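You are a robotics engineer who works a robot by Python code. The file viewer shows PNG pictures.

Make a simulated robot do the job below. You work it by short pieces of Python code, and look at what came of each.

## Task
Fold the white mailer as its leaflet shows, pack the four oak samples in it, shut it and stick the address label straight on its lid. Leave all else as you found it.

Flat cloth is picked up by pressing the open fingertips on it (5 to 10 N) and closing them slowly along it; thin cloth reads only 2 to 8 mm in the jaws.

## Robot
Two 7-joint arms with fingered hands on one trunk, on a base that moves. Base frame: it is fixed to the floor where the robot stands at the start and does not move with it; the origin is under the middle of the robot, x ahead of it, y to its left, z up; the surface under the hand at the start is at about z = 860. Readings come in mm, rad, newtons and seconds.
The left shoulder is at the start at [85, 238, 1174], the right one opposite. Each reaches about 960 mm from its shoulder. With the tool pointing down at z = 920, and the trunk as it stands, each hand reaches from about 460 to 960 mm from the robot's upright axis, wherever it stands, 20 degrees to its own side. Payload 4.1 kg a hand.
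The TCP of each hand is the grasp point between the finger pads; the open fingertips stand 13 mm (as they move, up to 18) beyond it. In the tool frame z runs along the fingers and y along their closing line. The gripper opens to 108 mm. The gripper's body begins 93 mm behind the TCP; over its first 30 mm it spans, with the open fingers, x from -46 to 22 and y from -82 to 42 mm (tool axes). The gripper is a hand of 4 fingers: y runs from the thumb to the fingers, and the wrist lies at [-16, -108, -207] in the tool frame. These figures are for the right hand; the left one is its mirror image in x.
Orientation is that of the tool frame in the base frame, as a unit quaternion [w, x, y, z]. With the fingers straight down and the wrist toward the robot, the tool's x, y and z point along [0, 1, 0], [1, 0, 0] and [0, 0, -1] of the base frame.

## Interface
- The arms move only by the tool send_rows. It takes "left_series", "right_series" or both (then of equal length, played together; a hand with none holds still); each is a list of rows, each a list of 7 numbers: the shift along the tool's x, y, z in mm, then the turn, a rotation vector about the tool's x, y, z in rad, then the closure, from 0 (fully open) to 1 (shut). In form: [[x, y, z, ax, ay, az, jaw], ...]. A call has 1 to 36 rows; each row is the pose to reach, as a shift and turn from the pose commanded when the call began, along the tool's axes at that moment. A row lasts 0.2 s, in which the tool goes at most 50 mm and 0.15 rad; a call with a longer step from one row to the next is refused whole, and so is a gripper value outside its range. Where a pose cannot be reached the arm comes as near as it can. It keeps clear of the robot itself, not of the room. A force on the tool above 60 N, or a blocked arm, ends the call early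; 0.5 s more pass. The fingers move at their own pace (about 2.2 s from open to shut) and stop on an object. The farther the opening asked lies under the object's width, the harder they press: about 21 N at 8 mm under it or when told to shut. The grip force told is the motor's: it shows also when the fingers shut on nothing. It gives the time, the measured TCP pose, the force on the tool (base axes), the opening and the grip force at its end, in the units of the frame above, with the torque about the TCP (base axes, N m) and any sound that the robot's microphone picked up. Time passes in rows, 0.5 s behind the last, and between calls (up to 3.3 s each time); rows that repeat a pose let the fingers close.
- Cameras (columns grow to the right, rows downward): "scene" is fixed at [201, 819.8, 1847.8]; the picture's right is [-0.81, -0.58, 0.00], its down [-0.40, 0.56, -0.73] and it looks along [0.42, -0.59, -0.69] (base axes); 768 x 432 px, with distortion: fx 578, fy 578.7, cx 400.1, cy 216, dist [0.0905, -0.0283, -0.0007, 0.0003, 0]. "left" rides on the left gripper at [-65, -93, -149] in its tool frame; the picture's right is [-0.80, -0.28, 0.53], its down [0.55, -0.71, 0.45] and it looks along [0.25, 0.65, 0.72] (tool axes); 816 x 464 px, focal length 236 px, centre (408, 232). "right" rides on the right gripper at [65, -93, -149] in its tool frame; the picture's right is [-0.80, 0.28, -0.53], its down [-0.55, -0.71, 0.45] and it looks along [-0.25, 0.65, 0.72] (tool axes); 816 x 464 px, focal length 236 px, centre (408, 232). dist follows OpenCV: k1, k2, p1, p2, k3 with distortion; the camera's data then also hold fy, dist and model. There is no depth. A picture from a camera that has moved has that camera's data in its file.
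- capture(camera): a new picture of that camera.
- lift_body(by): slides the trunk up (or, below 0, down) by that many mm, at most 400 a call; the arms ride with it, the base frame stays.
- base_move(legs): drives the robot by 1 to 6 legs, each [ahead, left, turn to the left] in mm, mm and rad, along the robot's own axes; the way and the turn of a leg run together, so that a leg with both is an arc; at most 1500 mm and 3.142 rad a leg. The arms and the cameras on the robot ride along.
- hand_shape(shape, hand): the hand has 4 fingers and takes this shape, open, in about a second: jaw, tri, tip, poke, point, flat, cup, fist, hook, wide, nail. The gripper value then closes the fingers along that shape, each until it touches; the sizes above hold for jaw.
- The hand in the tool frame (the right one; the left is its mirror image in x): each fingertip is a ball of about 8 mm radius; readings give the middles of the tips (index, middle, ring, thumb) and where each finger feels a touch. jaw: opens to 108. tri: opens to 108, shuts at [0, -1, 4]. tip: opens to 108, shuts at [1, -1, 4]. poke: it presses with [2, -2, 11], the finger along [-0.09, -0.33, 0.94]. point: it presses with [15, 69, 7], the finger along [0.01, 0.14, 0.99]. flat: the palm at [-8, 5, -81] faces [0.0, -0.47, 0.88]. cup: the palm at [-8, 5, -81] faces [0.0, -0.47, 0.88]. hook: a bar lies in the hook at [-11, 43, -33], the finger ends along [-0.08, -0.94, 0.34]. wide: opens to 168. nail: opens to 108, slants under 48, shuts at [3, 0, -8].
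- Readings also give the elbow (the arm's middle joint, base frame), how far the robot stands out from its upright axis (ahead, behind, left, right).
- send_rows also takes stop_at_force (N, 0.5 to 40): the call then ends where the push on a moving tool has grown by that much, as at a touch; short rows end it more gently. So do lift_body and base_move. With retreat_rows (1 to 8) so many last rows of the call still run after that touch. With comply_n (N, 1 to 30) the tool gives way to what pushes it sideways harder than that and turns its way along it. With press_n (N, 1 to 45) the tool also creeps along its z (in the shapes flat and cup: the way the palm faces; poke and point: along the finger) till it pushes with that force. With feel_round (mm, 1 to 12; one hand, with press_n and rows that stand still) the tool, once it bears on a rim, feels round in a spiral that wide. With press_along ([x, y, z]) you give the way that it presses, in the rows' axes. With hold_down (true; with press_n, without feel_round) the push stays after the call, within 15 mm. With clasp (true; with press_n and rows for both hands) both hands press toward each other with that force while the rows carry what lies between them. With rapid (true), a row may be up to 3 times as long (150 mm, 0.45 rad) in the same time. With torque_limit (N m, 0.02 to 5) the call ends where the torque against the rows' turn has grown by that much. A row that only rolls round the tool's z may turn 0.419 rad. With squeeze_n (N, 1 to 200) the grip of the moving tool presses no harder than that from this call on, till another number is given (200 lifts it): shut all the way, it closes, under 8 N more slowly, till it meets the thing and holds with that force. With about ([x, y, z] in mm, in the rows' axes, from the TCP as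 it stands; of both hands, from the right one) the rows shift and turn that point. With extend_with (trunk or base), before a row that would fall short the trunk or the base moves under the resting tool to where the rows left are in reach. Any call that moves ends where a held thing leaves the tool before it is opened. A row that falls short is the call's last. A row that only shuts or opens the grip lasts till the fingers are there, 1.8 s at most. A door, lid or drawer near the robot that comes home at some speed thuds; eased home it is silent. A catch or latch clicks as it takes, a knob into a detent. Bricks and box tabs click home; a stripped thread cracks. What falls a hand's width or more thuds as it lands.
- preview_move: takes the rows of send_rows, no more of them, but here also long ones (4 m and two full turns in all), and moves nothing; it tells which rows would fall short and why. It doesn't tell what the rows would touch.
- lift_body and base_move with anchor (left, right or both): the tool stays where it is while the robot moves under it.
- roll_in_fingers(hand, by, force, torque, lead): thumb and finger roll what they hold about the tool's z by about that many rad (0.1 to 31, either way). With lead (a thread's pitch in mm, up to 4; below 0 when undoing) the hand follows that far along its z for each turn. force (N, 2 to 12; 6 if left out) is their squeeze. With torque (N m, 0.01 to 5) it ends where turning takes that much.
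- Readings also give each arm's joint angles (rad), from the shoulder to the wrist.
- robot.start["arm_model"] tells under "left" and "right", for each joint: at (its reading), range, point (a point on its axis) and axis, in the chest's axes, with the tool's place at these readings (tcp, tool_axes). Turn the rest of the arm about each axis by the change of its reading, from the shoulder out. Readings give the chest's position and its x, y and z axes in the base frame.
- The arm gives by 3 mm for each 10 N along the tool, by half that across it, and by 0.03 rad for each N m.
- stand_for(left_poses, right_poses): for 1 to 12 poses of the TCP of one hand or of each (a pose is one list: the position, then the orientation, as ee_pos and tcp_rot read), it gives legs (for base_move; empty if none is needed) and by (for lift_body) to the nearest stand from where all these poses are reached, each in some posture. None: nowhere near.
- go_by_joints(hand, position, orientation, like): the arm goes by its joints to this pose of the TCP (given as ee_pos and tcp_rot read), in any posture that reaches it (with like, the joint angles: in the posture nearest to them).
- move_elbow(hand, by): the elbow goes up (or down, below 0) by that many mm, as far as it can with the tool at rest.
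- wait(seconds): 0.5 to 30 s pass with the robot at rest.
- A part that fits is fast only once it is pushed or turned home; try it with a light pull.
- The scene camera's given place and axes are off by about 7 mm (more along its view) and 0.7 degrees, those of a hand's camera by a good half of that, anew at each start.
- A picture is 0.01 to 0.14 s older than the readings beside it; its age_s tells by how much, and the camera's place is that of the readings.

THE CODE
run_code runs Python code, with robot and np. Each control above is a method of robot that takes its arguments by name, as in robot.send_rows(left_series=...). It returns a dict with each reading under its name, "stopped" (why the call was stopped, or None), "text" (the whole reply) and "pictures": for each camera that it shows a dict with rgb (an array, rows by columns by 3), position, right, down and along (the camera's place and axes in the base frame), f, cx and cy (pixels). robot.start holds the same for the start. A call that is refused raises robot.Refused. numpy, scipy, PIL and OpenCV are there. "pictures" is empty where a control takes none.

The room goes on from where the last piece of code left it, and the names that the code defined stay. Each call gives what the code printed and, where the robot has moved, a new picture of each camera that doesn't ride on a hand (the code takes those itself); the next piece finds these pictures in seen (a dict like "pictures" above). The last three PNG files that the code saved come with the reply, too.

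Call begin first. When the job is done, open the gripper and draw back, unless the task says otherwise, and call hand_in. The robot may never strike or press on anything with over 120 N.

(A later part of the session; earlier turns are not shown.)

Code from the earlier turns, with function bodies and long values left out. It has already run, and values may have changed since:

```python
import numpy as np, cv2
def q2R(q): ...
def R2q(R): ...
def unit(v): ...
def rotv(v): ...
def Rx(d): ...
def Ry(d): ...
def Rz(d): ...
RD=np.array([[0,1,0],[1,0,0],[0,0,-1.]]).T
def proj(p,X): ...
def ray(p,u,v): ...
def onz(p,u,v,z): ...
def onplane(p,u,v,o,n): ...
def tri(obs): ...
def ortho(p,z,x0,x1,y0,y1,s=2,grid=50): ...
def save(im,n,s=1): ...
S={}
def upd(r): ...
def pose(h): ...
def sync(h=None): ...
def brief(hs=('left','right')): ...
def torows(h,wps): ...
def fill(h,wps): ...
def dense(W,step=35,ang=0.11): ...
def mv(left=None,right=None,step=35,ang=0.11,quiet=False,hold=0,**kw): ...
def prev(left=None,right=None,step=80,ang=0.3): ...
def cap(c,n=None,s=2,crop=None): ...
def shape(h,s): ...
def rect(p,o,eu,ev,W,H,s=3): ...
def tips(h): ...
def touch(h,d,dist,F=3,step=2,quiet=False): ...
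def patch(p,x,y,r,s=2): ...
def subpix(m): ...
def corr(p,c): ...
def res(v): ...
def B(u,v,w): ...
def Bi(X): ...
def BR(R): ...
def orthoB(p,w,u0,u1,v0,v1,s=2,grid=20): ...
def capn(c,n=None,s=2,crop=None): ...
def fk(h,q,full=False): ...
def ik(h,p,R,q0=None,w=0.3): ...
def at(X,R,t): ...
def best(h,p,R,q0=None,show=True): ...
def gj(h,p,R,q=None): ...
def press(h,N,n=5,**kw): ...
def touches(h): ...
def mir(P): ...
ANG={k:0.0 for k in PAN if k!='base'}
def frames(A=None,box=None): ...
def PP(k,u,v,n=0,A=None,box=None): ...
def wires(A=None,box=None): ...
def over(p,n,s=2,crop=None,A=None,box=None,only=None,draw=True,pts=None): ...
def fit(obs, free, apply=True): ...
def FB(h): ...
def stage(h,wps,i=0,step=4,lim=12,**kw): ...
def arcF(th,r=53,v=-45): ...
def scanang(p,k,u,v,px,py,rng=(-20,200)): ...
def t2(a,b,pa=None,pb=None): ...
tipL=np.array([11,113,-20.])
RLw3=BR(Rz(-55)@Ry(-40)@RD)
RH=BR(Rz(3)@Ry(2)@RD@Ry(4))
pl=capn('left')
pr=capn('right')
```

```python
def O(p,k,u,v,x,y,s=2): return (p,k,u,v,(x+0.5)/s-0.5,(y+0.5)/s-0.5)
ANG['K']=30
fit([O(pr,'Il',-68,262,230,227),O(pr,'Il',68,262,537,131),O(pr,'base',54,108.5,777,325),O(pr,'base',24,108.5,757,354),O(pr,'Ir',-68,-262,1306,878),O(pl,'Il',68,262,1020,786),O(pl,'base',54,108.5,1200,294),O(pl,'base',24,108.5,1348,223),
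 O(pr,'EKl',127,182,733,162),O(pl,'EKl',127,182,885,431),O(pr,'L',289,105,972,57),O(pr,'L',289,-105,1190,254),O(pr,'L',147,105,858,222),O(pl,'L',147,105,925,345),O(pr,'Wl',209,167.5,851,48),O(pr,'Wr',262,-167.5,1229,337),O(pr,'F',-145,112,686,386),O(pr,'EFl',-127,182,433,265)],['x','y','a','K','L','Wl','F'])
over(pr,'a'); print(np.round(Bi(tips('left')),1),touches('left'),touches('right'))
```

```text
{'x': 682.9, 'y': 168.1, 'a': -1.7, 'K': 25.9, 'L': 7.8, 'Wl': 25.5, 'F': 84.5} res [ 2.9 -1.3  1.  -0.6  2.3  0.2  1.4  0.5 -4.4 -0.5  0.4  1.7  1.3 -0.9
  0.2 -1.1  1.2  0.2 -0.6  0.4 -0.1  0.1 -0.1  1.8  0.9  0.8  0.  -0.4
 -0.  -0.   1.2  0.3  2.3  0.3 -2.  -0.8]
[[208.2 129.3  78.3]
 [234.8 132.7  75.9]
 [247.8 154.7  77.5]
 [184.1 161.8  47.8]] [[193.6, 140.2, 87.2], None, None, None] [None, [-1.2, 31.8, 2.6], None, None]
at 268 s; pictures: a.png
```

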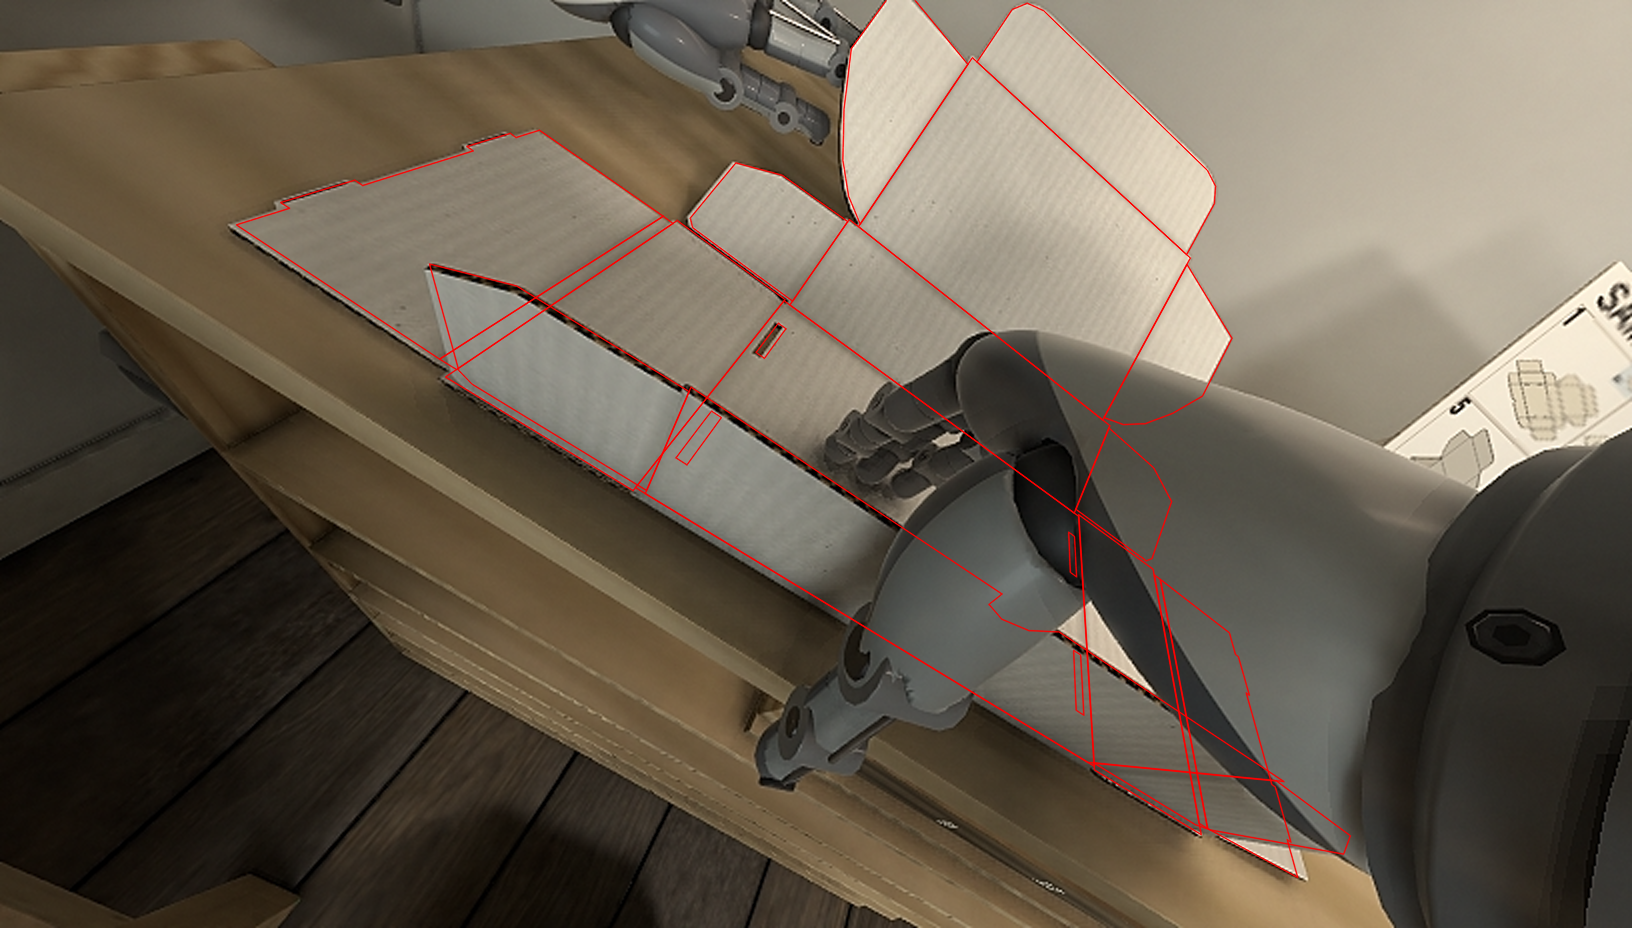

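```python
tipI=np.array(S['left_fingertips'][0]); print(tipI)
def arcK(th,r,v): return B(74+r*np.cos(np.radians(th)),v,2.7+r*np.sin(np.radians(th)))
plan=[(31,152,85,-55,-40),(40,150,80,-62,-40),(55,145,78,-74,-40),(70,140,76,-86,-36),(85,135,75,-94,-32),(100,135,75,-98,-28),(116,135,75,-100,-22)]
W=[at(arcK(t,r,v),BR(Rz(y)@Ry(p)@RD),tipI) for t,r,v,y,p in plan]
q=S['left_joint angles']
for p,R in W: q=best('left',p,R,q0=q)
prev(left=W)
```

```text
[-12.  104.  -26.9]
left [ 0.6   0.45  0.21  0.95  1.61 -1.26 -1.42] err 0.0 0.0 margin 0.75 j 6 elbow [ 441.  388. 1010.] wrist [760. 495. 943.]
left [ 0.66  0.48  0.21  0.88  1.62 -1.4  -1.46] err 0.0 0.0 margin 0.61 j 6 elbow [ 458.  392. 1030.] wrist [776. 504. 961.]
left [ 0.83  0.67 -0.3   0.61  2.13 -1.47 -1.65] err 0.0 0.0 margin 0.53 j 6 elbow [ 492.  427. 1103.] wrist [801. 518. 983.]
left [ 0.95  0.64 -0.26  0.46  1.96 -1.72 -1.72] err 0.2 0.001 margin 0.29 j 6 elbow [ 522.  406. 1134.] wrist [ 824.  519. 1015.]
left [ 0.97  0.76 -0.69  0.61  2.29 -1.69 -1.75] err 0.0 0.0 margin 0.32 j 6 elbow [ 513.  435. 1152.] wrist [ 826.  512. 1037.]
left [ 0.9   0.87 -0.74  0.9   2.32 -1.61 -1.68] err 0.0 0.0 margin 0.39 j 6 elbow [ 482.  475. 1151.] wrist [ 809.  505. 1055.]
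left [ 0.84  0.99 -0.78  1.16  2.29 -1.5  -1.61] err 0.0 0.0 margin 0.5 j 6 elbow [ 451.  511. 1160.] wrist [ 781.  496. 1072.]
every row is in reach
left fingertips at the last pose, as now bent (base frame): [[700.0, 242.0, 985.0], [721.0, 226.0, 979.0], [746.0, 231.0, 985.0], [708.0, 289.0, 969.0]]
at 268 s; pictures: scene
```

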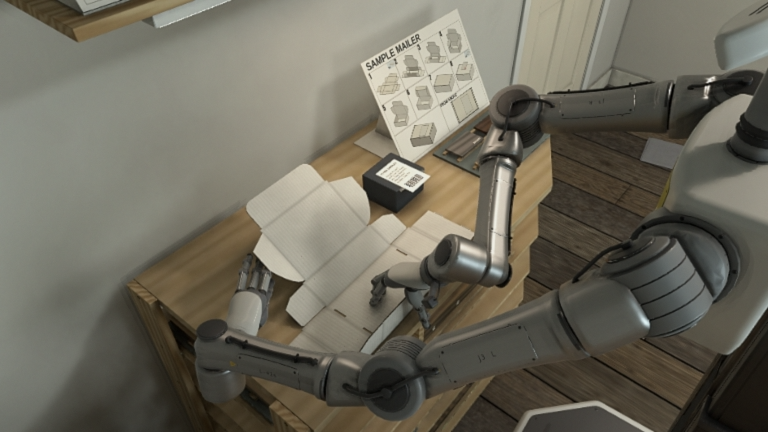

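```python
p0={h:pose(h)[0] for h in ('left','right')}
r=upd(robot.base_move(legs=[[60,0,0]],anchor='both')); print(r['stopped'],S['robot x, y, heading']); sync(); brief()
r=upd(robot.lift_body(by=-90,anchor='both')); print(r['stopped']); sync(); brief(); print(S['left_joint angles'],S['right_joint angles'],S['left_elbow'],S['right_elbow'])
plan=[(31,150,125,-75,-40),(33,140,100,-88,-40),(40,130,82,-92,-40),(55,125,78,-94,-40),(70,120,76,-96,-36),(85,120,75,-98,-32),(100,120,75,-100,-28),(116,120,75,-100,-22)]
W=[at(arcK(t,r,v),BR(Rz(y)@Ry(p)@RD),tipI) for t,r,v,y,p in plan]
q=S['left_joint angles']
for p,R in W: q=best('left',p,R,q0=q)
prev(left=W)
```

```text
None [176.7, 1.8, -0.004]
left p [869.3 350.6 851.7] F [1.2, 0.2, -2.0] M [0.09, 0.1, 0.04] w 0.0 g 0.1 cmd-err [0. 0. 0.] 0.0
right p [617.5 212.6 876.2] F [0.8, -1.7, 15.0] M [-0.24, -1.02, -0.12] w 102.9 g 0.0 cmd-err [0. 0. 0.] 0.0
  | left_touch: [[-19.2, 95.8, -45.3], -, -, -] / right_touch: [-, [-14.0, 65.4, 12.4], -, -]
None
left p [869.7 350.6 851.8] F [0.9, 1.9, -1.8] M [-0.09, 0.1, 0.07] w 103.6 g 0.0 cmd-err [0. 0. 0.] 0.0
right p [617.1 212.5 876.2] F [2.3, -2.0, 14.2] M [-0.22, -0.99, -0.1] w 102.9 g 0.0 cmd-err [0. 0. 0.] 0.0
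  | left_touch: [[-17.6, 95.6, -44.5], -, -, -] / right_touch: [-, [-13.7, 65.7, 13.1], -, -]
[0.417, 0.78, -0.042, 1.361, 1.951, -1.086, -1.183] [1.484, 0.073, -1.623, 1.972, 0.75, -1.693, 2.267] [425.5, 493.3, 951.4] [632.4, -133.1, 1136.1]
left [ 0.86  0.79 -0.41  0.63  2.27 -1.53 -1.64] err 0.0 0.0 margin 0.48 j 6 elbow [ 544.  459. 1048.] wrist [853. 564. 942.]
left [ 1.01  0.58  0.17  0.36  1.58 -1.87 -1.74] err 13.9 0.035 margin 0.14 j 6 elbow [ 593.  394. 1065.] wrist [885. 534. 949.]
left [ 1.02  0.56  0.15  0.37  1.58 -1.92 -1.74] err 7.9 0.02 margin 0.08 j 6 elbow [ 598.  386. 1067.] wrist [894. 517. 953.]
left [ 1.19  0.61 -0.83  0.06  2.45 -1.95 -1.92] err 1.7 0.004 margin 0.03 j 4 elbow [ 621.  362. 1111.] wrist [889. 517. 966.]
left [ 1.22  0.63 -1.29  0.09  2.83 -1.98 -1.93] err 22.6 0.043 margin 0.03 j 5 elbow [ 621.  364. 1112.] wrist [894. 520. 984.]
left [ 1.23  0.7  -1.35  0.21  2.83 -1.98 -1.92] err 41.8 0.093 margin 0.03 j 5 elbow [ 615.  384. 1123.] wrist [899. 525. 999.]
left [ 0.75  1.05 -0.55  1.33  2.34 -1.57 -1.45] err 0.0 0.0 margin 0.44 j 6 elbow [ 482.  533. 1075.] wrist [ 821.  502. 1040.]
left [ 0.69  1.14 -0.56  1.52  2.3  -1.48 -1.39] err 0.0 0.0 margin 0.53 j 6 elbow [ 452.  557. 1087.] wrist [ 788.  495. 1058.]
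left hand would fall short: row 3, 4 (row 3: the arm is stretched; short by 15.0 mm and 0.122 rad; another posture of the arm reaches the last pose; with extend_with the robot looks for a place from which the rows are in reach)
left fingertips at the last pose, as now bent (base frame): [[708.0, 242.0, 968.0], [728.0, 226.0, 962.0], [753.0, 231.0, 968.0], [716.0, 290.0, 952.0]]
at 272 s; pictures: scene
```

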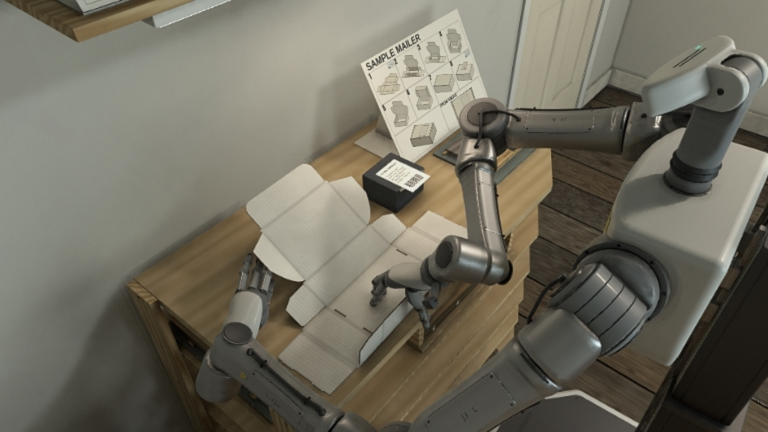

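```python
plan=[(30,150,120,-72,-41),(34,135,98,-77,-42),(44,125,84,-80,-43),(57,120,78,-84,-42),(70,120,76,-89,-38),(85,120,75,-95,-32),(100,120,75,-99,-28),(116,120,75,-100,-22)]
W=[at(arcK(t,r,v),BR(Rz(y)@Ry(p)@RD),tipI) for t,r,v,y,p in plan]
r=prev(left=W)
if 'every row' in r['text']:
    stage('left',W[:4],0,step=6,ang=0.05); print(S['left_elbow'],FB('right'))
pr=capn('right',s=0); over(pr,'a',A={'K':60,'Wl':5})
```

```text
every row is in reach
left fingertips at the last pose, as now bent (base frame): [[708.0, 242.0, 968.0], [728.0, 226.0, 962.0], [753.0, 231.0, 968.0], [716.0, 290.0, 952.0]]
tip [203.8 118.1  76.9] F [ 1.1  0.8 -0.6] M [0.0, 0.12, 0.05] [[199.4, 118.1, 84.4], None, None, None] 
tip [185.4  95.3  71.5] F [ 1.3 -0.2 -1.5] M [0.1, 0.14, 0.06] [[179.9, 97.9, 80.0], None, None, None] 
tip [163.6  83.6  92.8] F [ 3.2  0.7 -0.4] M [-0.03, 0.2, 0.04] [[152.2, 108.0, 97.4], None, None, None] 
tip [138.8  76.3 101.6] F [ 1.8  0.2 -2.1] M [0.04, 0.13, 0.06] [[128.8, 106.2, 106.2], None, None, None] 
[489.1, 466.9, 980.2] [ 2.9 -1.  15.3]
at 280 s; pictures: scene, a.png
```

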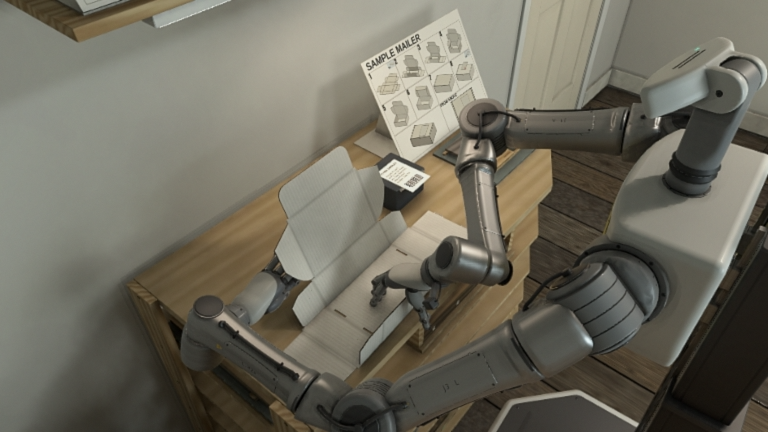

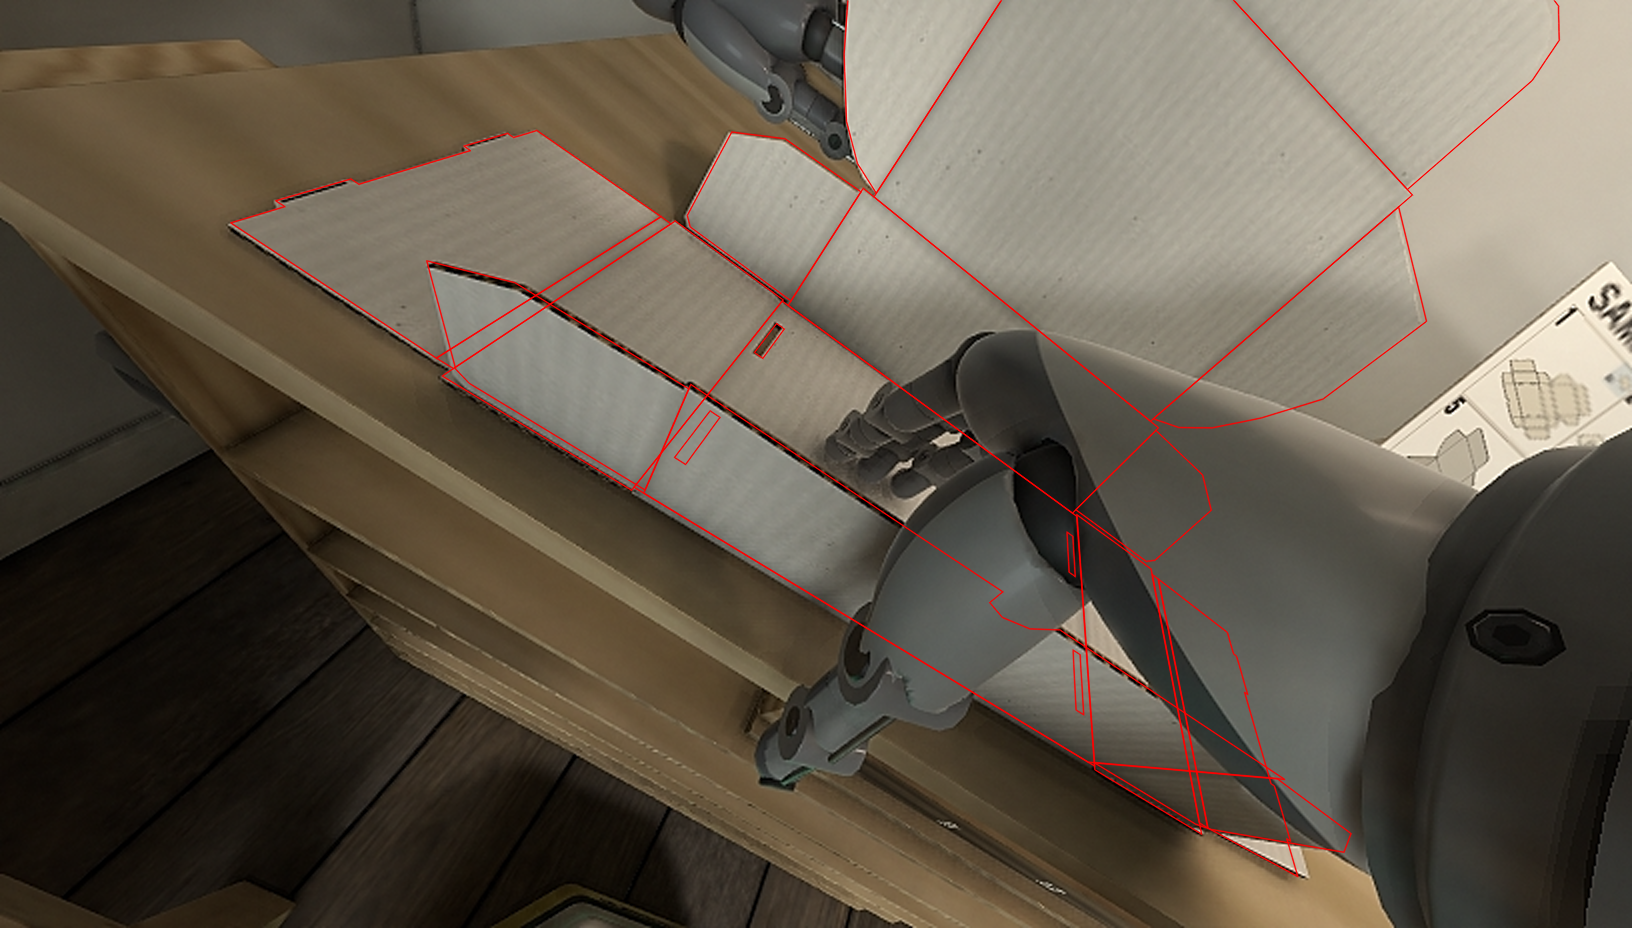

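```python
plan=[(70,116,68,-89,-38),(85,113,60,-95,-32),(100,110,58,-99,-28),(113,110,58,-100,-24)]
W=[at(arcK(t,r,v),BR(Rz(y)@Ry(p)@RD),tipI) for t,r,v,y,p in plan]
r=prev(left=W)
if 'every row' in r['text']:
    stage('left',W,0,step=6,ang=0.05); print(S['left_elbow'],FB('right'),touches('right'))
pr=capn('right',s=0); over(pr,'a',A={'K':117,'Wl':0}); pl=capn('left',s=0); over(pl,'b',A={'K':117,'Wl':0})
```

```text
every row is in reach
left fingertips at the last pose, as now bent (base frame): [[716.0, 224.0, 961.0], [737.0, 209.0, 956.0], [763.0, 214.0, 961.0], [725.0, 272.0, 944.0]]
tip [113.5  67.  111.2] F [ 1.8  1.5 -1.1] M [-0.07, 0.13, 0.06] [[105.7, 96.4, 116.6], None, None, None] 
tip [ 83.3  59.7 112.7] F [2.7 0.8 0.7] M [-0.04, 0.17, 0.09] [[77.7, 59.9, 112.4], None, None, [78.3, 105.2, 87.6]] 
tip [ 55.8  57.4 111.8] F [ 3.1 -0.4 -0.9] M [0.01, 0.09, 0.08] [None, None, None, [54.8, 100.3, 85.2]] 
tip [ 30.3  56.5 103.9] F [2.9 0.5 1.3] M [-0.03, 0.1, 0.06] [None, None, None, [30.5, 99.1, 77.5]] 
[453.0, 511.7, 1002.3] [ 3.2 -0.9 15.6] [None, [-2.6, 31.7, 4.5], None, None]
at 286 s; pictures: scene, a.png, b.png
```

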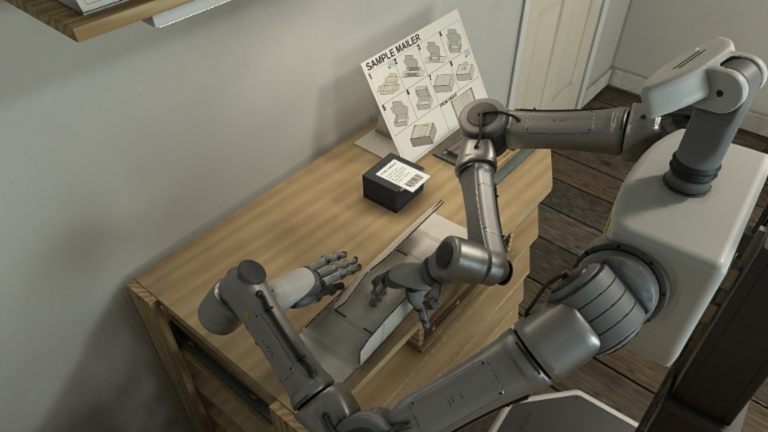

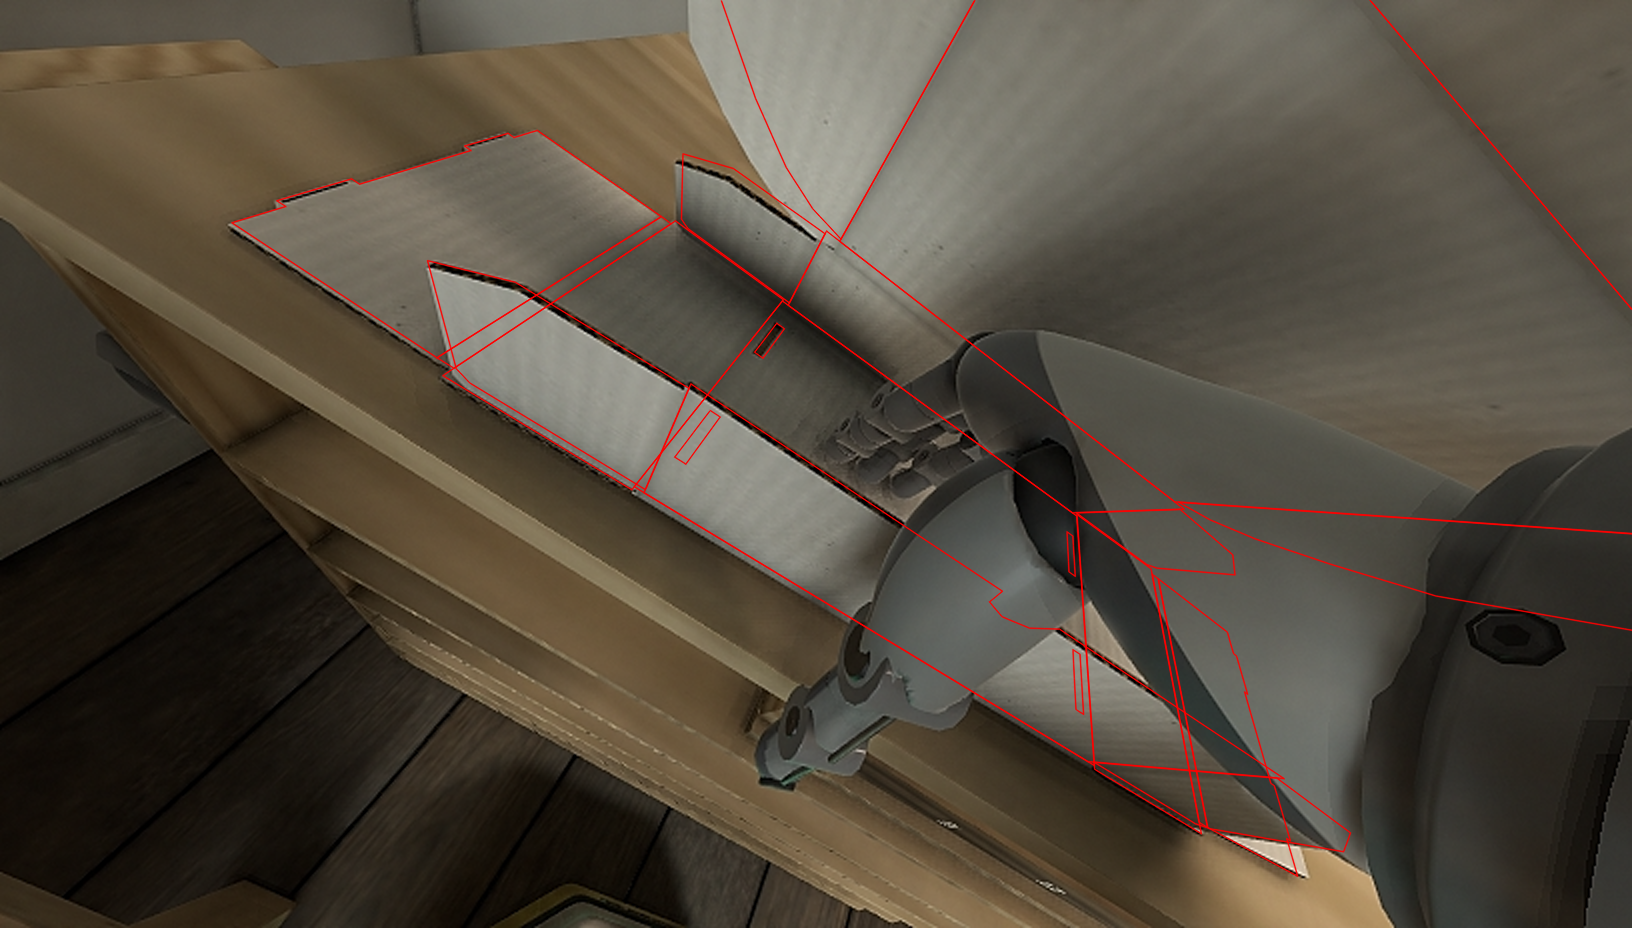

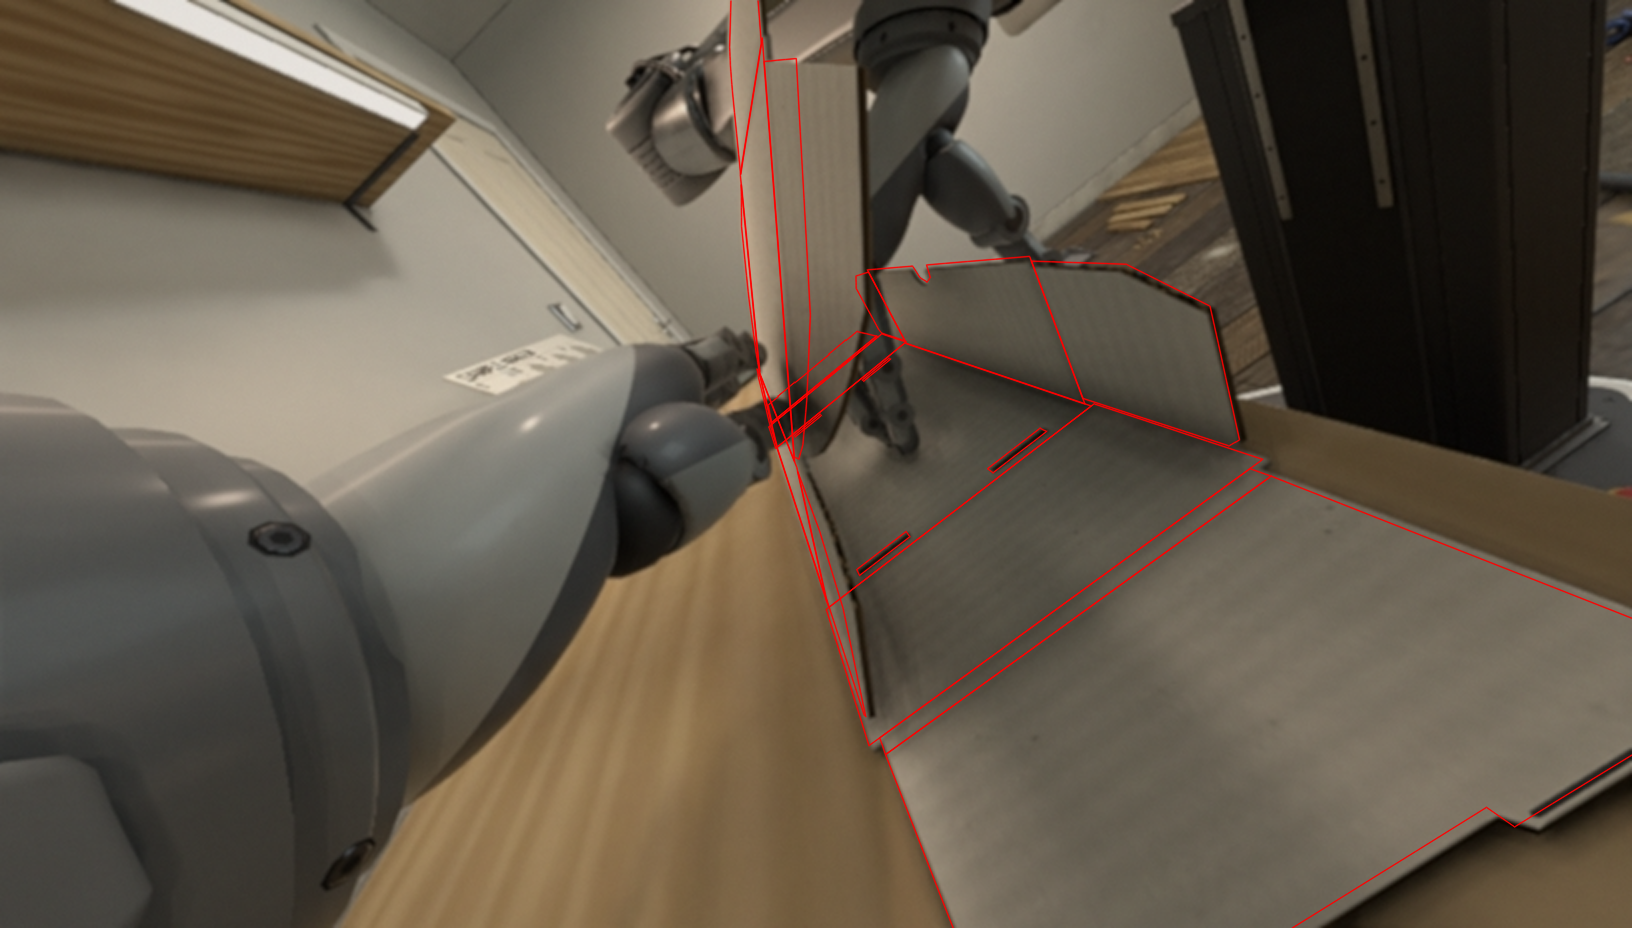

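```python
plan=[(100,110,58,-99,-28),(85,113,62,-95,-32),(68,118,75,-89,-36),(64,120,130,-86,-34)]
W=[at(arcK(t,r,v),BR(Rz(y)@Ry(p)@RD),tipI) for t,r,v,y,p in plan]
mv(left=W,step=8,ang=0.06,hold=2); upd(robot.wait(seconds=3))
A={'K':88,'L':2,'Wl':5}
pr=capn('right',s=0); over(pr,'a',A=A); pl=capn('left',s=0); over(pl,'b',A=A); ps=capn('scene',s=0); over(ps,'c',4,(180,100,500,400),A=A)
```

```text
left p [823.8 365.4 888.6] F [-0.3, -0.3, 0.0] M [0.01, -0.02, -0.02] w 0.0 g 0.1 cmd-err [-1.3  0.5  1.5] 0.004
  | right_touch: [-, [-13.8, 63.6, 12.6], -, -] / left joints allow a turn about the tool's z of: [0.524, -4.189]
at 294 s; pictures: scene, a.png, b.png, c.png
```

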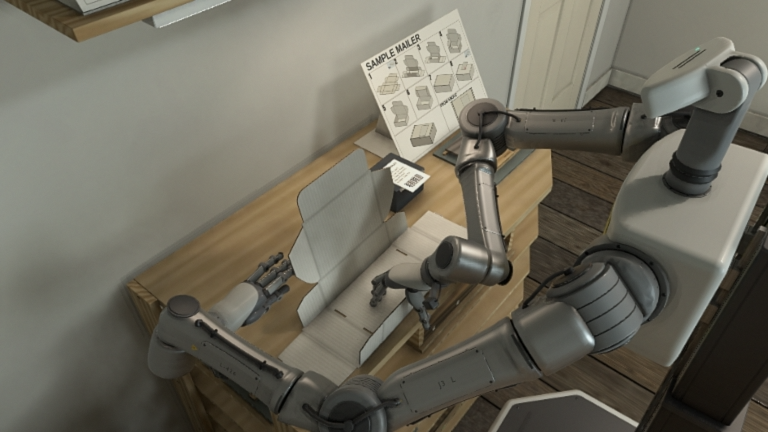

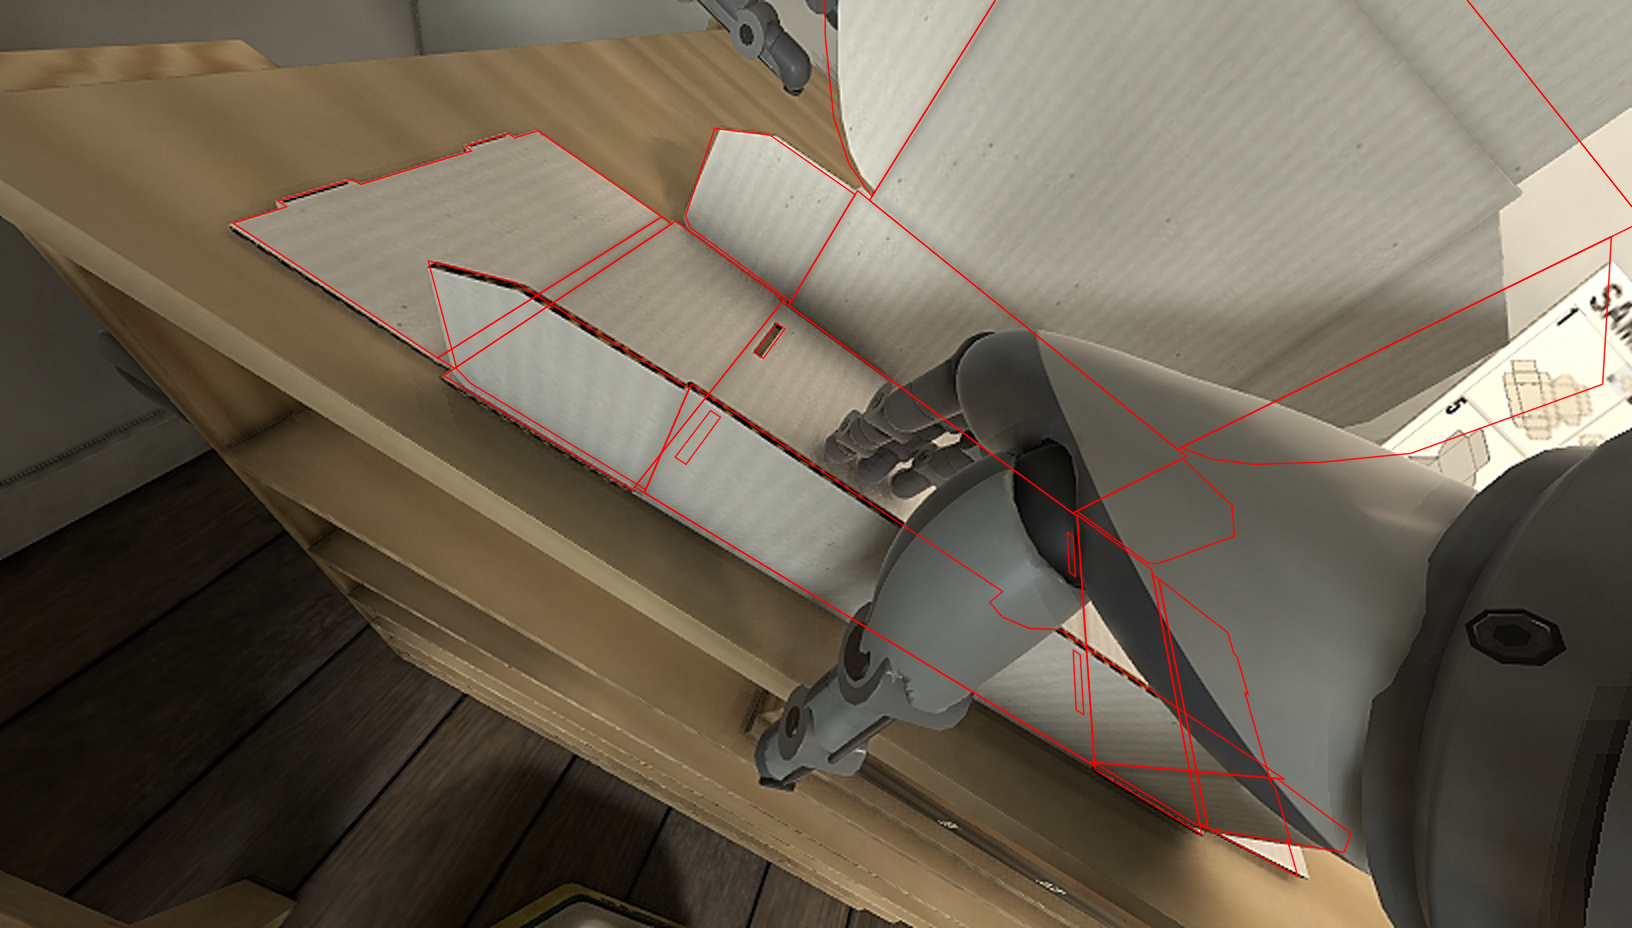

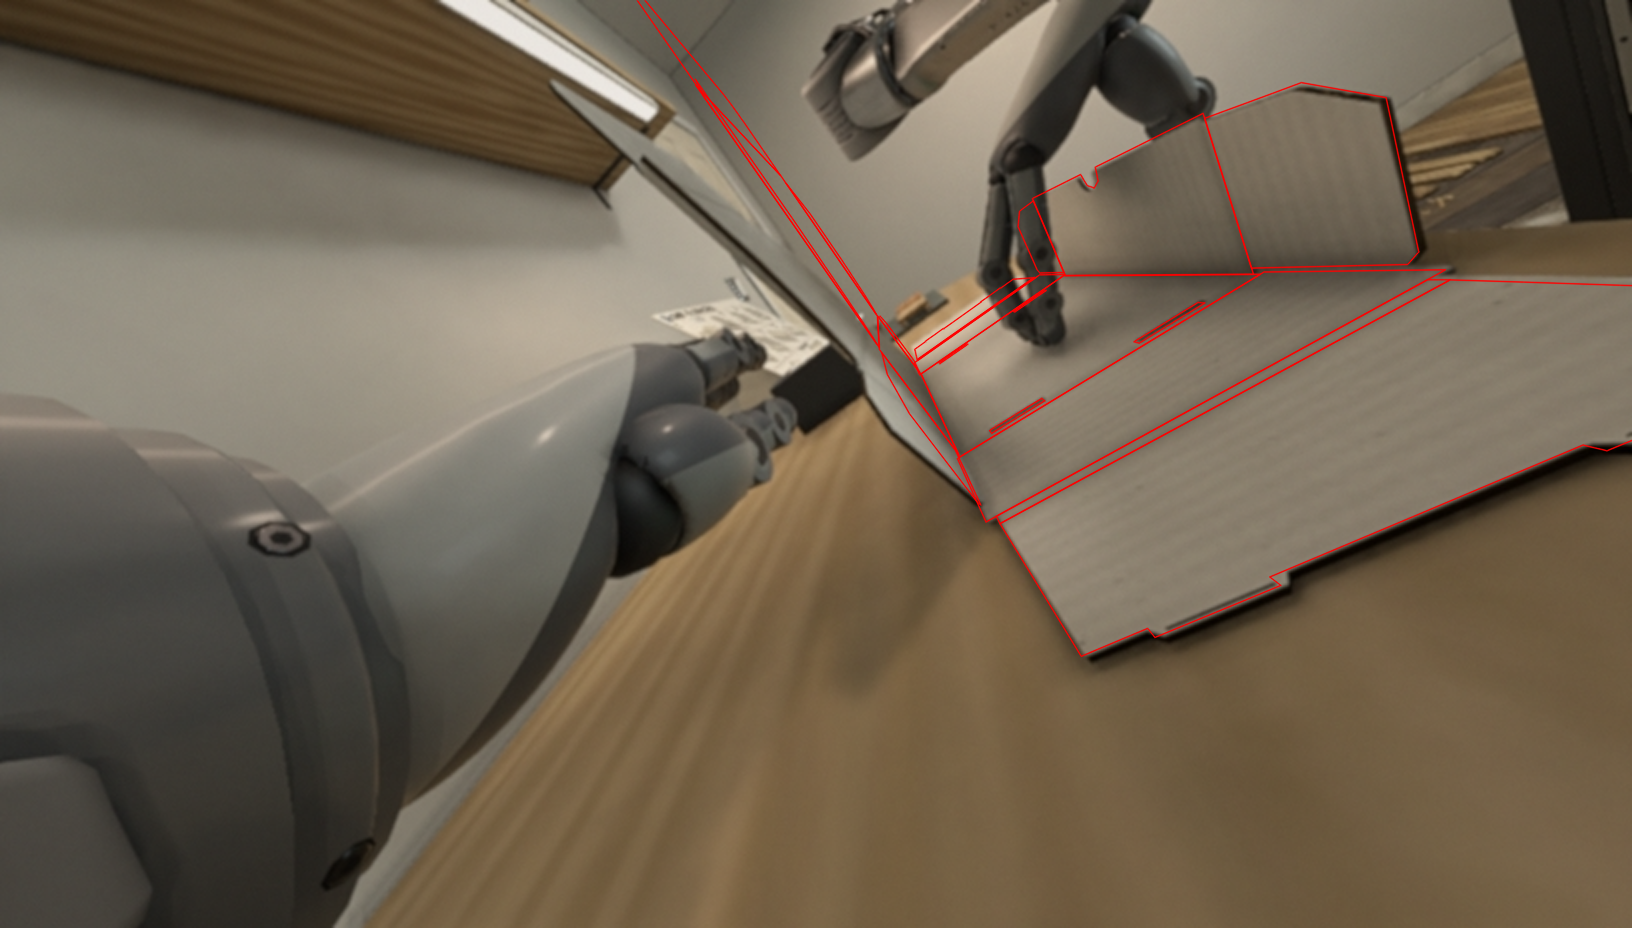

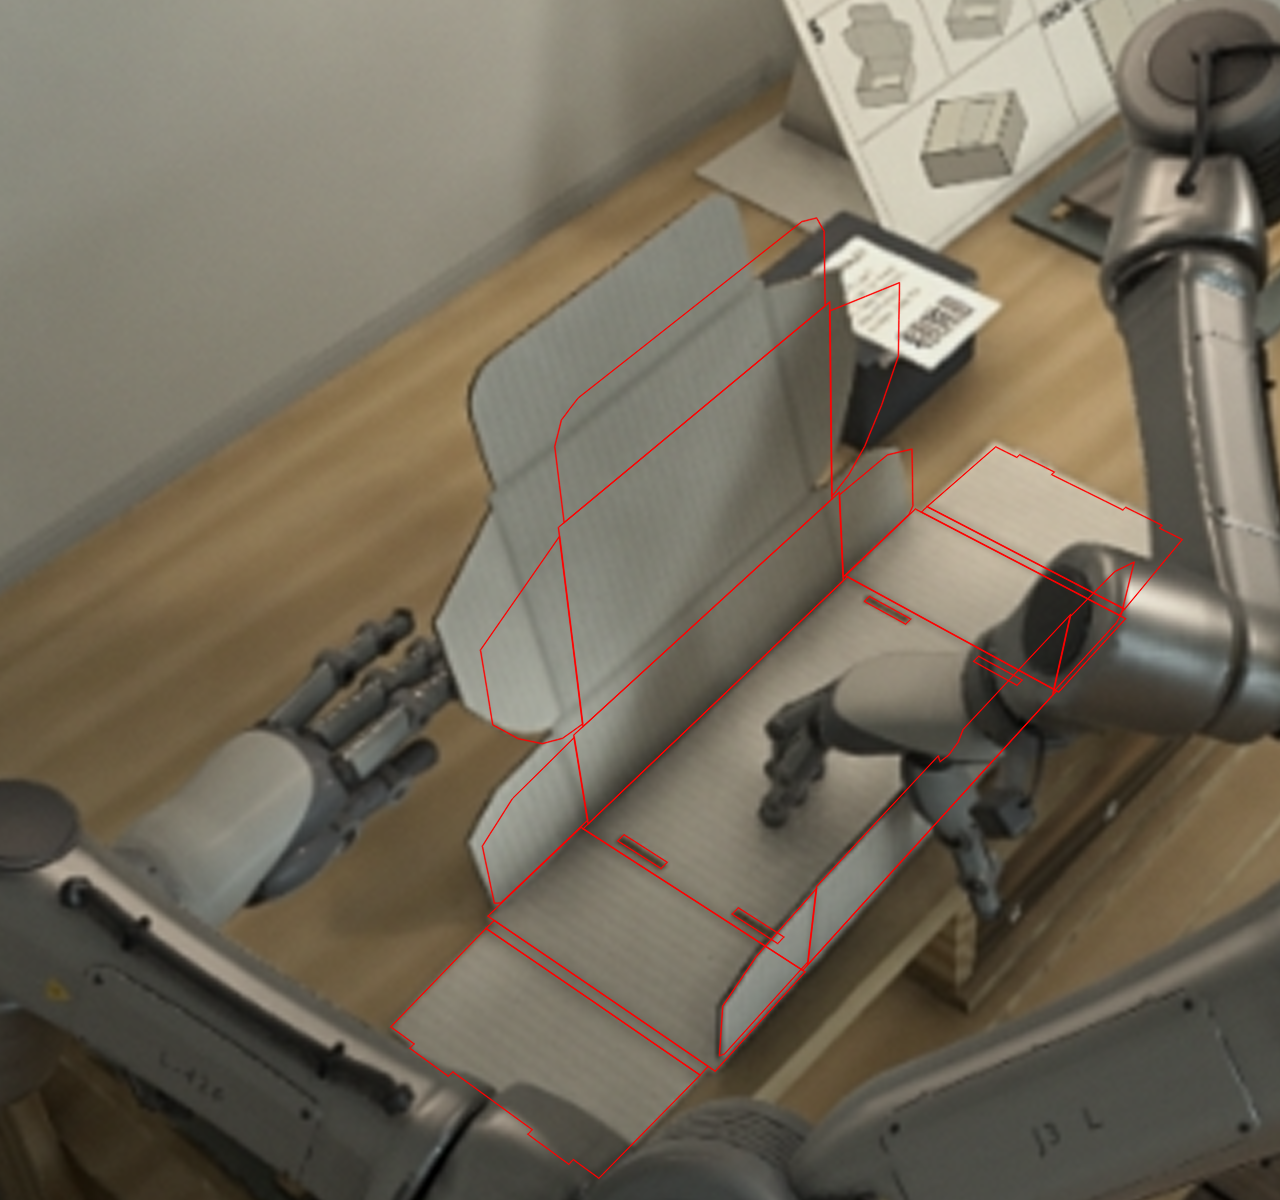

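```python
def OS(k,u,v,x,y,s=4,x0=180,y0=100,p=None): return (p or ps,k,u,v,(x+0.5)/s-0.5+x0,(y+0.5)/s-0.5+y0)
ANG.update(K=80,L=0,Wl=0)
fit([O(pl,'EKl',127,182,888,430),O(pr,'L',289,-105,1521,190),O(pl,'Wl',262,167.5,643,158),OS('L',289,105,491,490),OS('Wl',262,167.5,434,628),OS('EKl',127,182,470,843),OS('Wr',262,-167.5,838,270)],['K','L','Wl'])
```

```text
{'K': 76.6, 'L': 0.7, 'Wl': 12.6} res [ 0.   0.7  0.   1.5 -2.9 -2.3 -0.7  1.2 -0.3 -2.  -0.8 -1.4  0.9 -2. ]
at 294 s; pictures: none, as the robot has not moved
```

```python
def lift(h,dz,step=8,**kw): return mv(**{h:[(pose(h)[0]+[0,0,dz],)]},step=step,quiet=True,**kw)
lift('right',14)
RH=BR(Ry(0)@RD@Ry(7))
mv(right=[(B(-88,45,26),RH),(B(-88,45,19),RH)],step=8,quiet=True)
press('right',18,7,hold_down=True); print(touches('right'))
plan=[(66,116,75,-89,-36),(85,110,62,-95,-32),(100,108,60,-99,-28),(113,108,60,-100,-24),(123,108,60,-100,-20)]
W=[at(arcK(t,r,v),BR(Rz(y)@Ry(p)@RD),tipI) for t,r,v,y,p in plan]
mv(left=W[:3],step=8,ang=0.06,quiet=True); stage('left',W[3:],0,step=5); print(FB('right'),touches('right'))
pr=capn('right',s=0); pl=capn('left',s=0); over(pl,'b',A={'K':131,'L':4})
```

```text
right p [596.7 218.2 875.1] F [-4.9, -1.5, 19.8] M [-0.34, -1.2, -0.25] w 103.5 g 0.0 cmd-err [0. 0. 0.] 0.0
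  | right_touch: [-, [-13.6, 63.9, 13.1], -, -] / right joints allow a turn about the tool's z of: [0.873, -3.491]
[None, [-23.5, 34.9, 2.6], None, None]
tip [ 31.9  60.1 101.9] F [0.8 0.1 0.4] M [-0.04, 0.11, 0.07] [None, None, None, [32.2, 101.4, 76.7]] 
tip [14.9 59.8 93.6] F [ 1.8 -0.3  1. ] M [-0.02, 0.11, 0.06] [None, None, None, [16.1, 104.5, 68.9]] 
[-6.8 -3.3 18.4] [None, [-22.9, 34.0, 3.1], None, None]
at 305 s; pictures: scene, b.png
```

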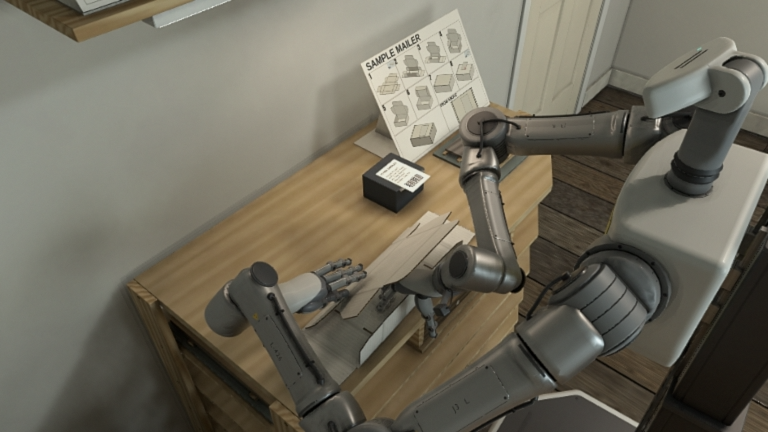

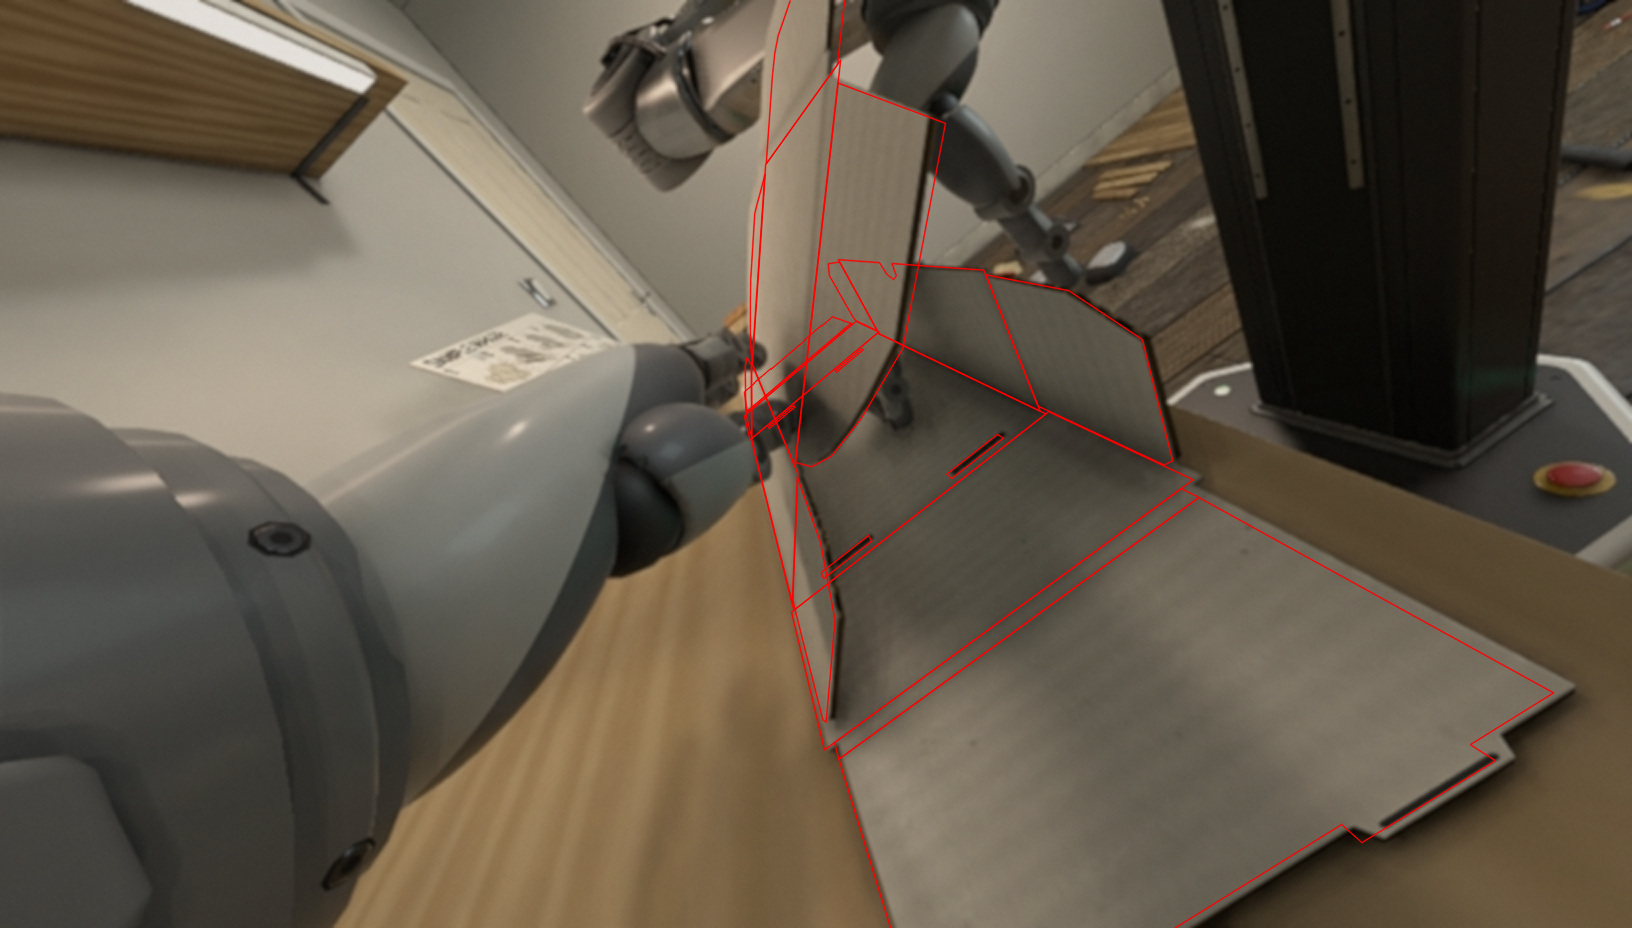

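```python
upd(robot.wait(seconds=3))
plan=[(108,108,60,-99,-26),(88,110,62,-95,-32),(72,116,75,-89,-36),(68,120,130,-86,-34)]
W=[at(arcK(t,r,v),BR(Rz(y)@Ry(p)@RD),tipI) for t,r,v,y,p in plan]
mv(left=W,step=8,ang=0.06,hold=2); upd(robot.wait(seconds=3))
A={'K':86,'L':1}
pr=capn('right',s=0); over(pr,'a',A=A); pl=capn('left',s=0); over(pl,'b',A=A)
```

```text
left p [814.1 365.9 893.1] F [0.1, -0.3, 0.5] M [-0.01, -0.01, -0.03] w 0.0 g 0.0 cmd-err [0.8 0.2 0.4] 0.005
  | right_touch: [-, [-14.1, 64.6, 12.7], -, -] / left joints allow a turn about the tool's z of: [1.571, -4.189]
at 315 s; pictures: scene, a.png, b.png
```

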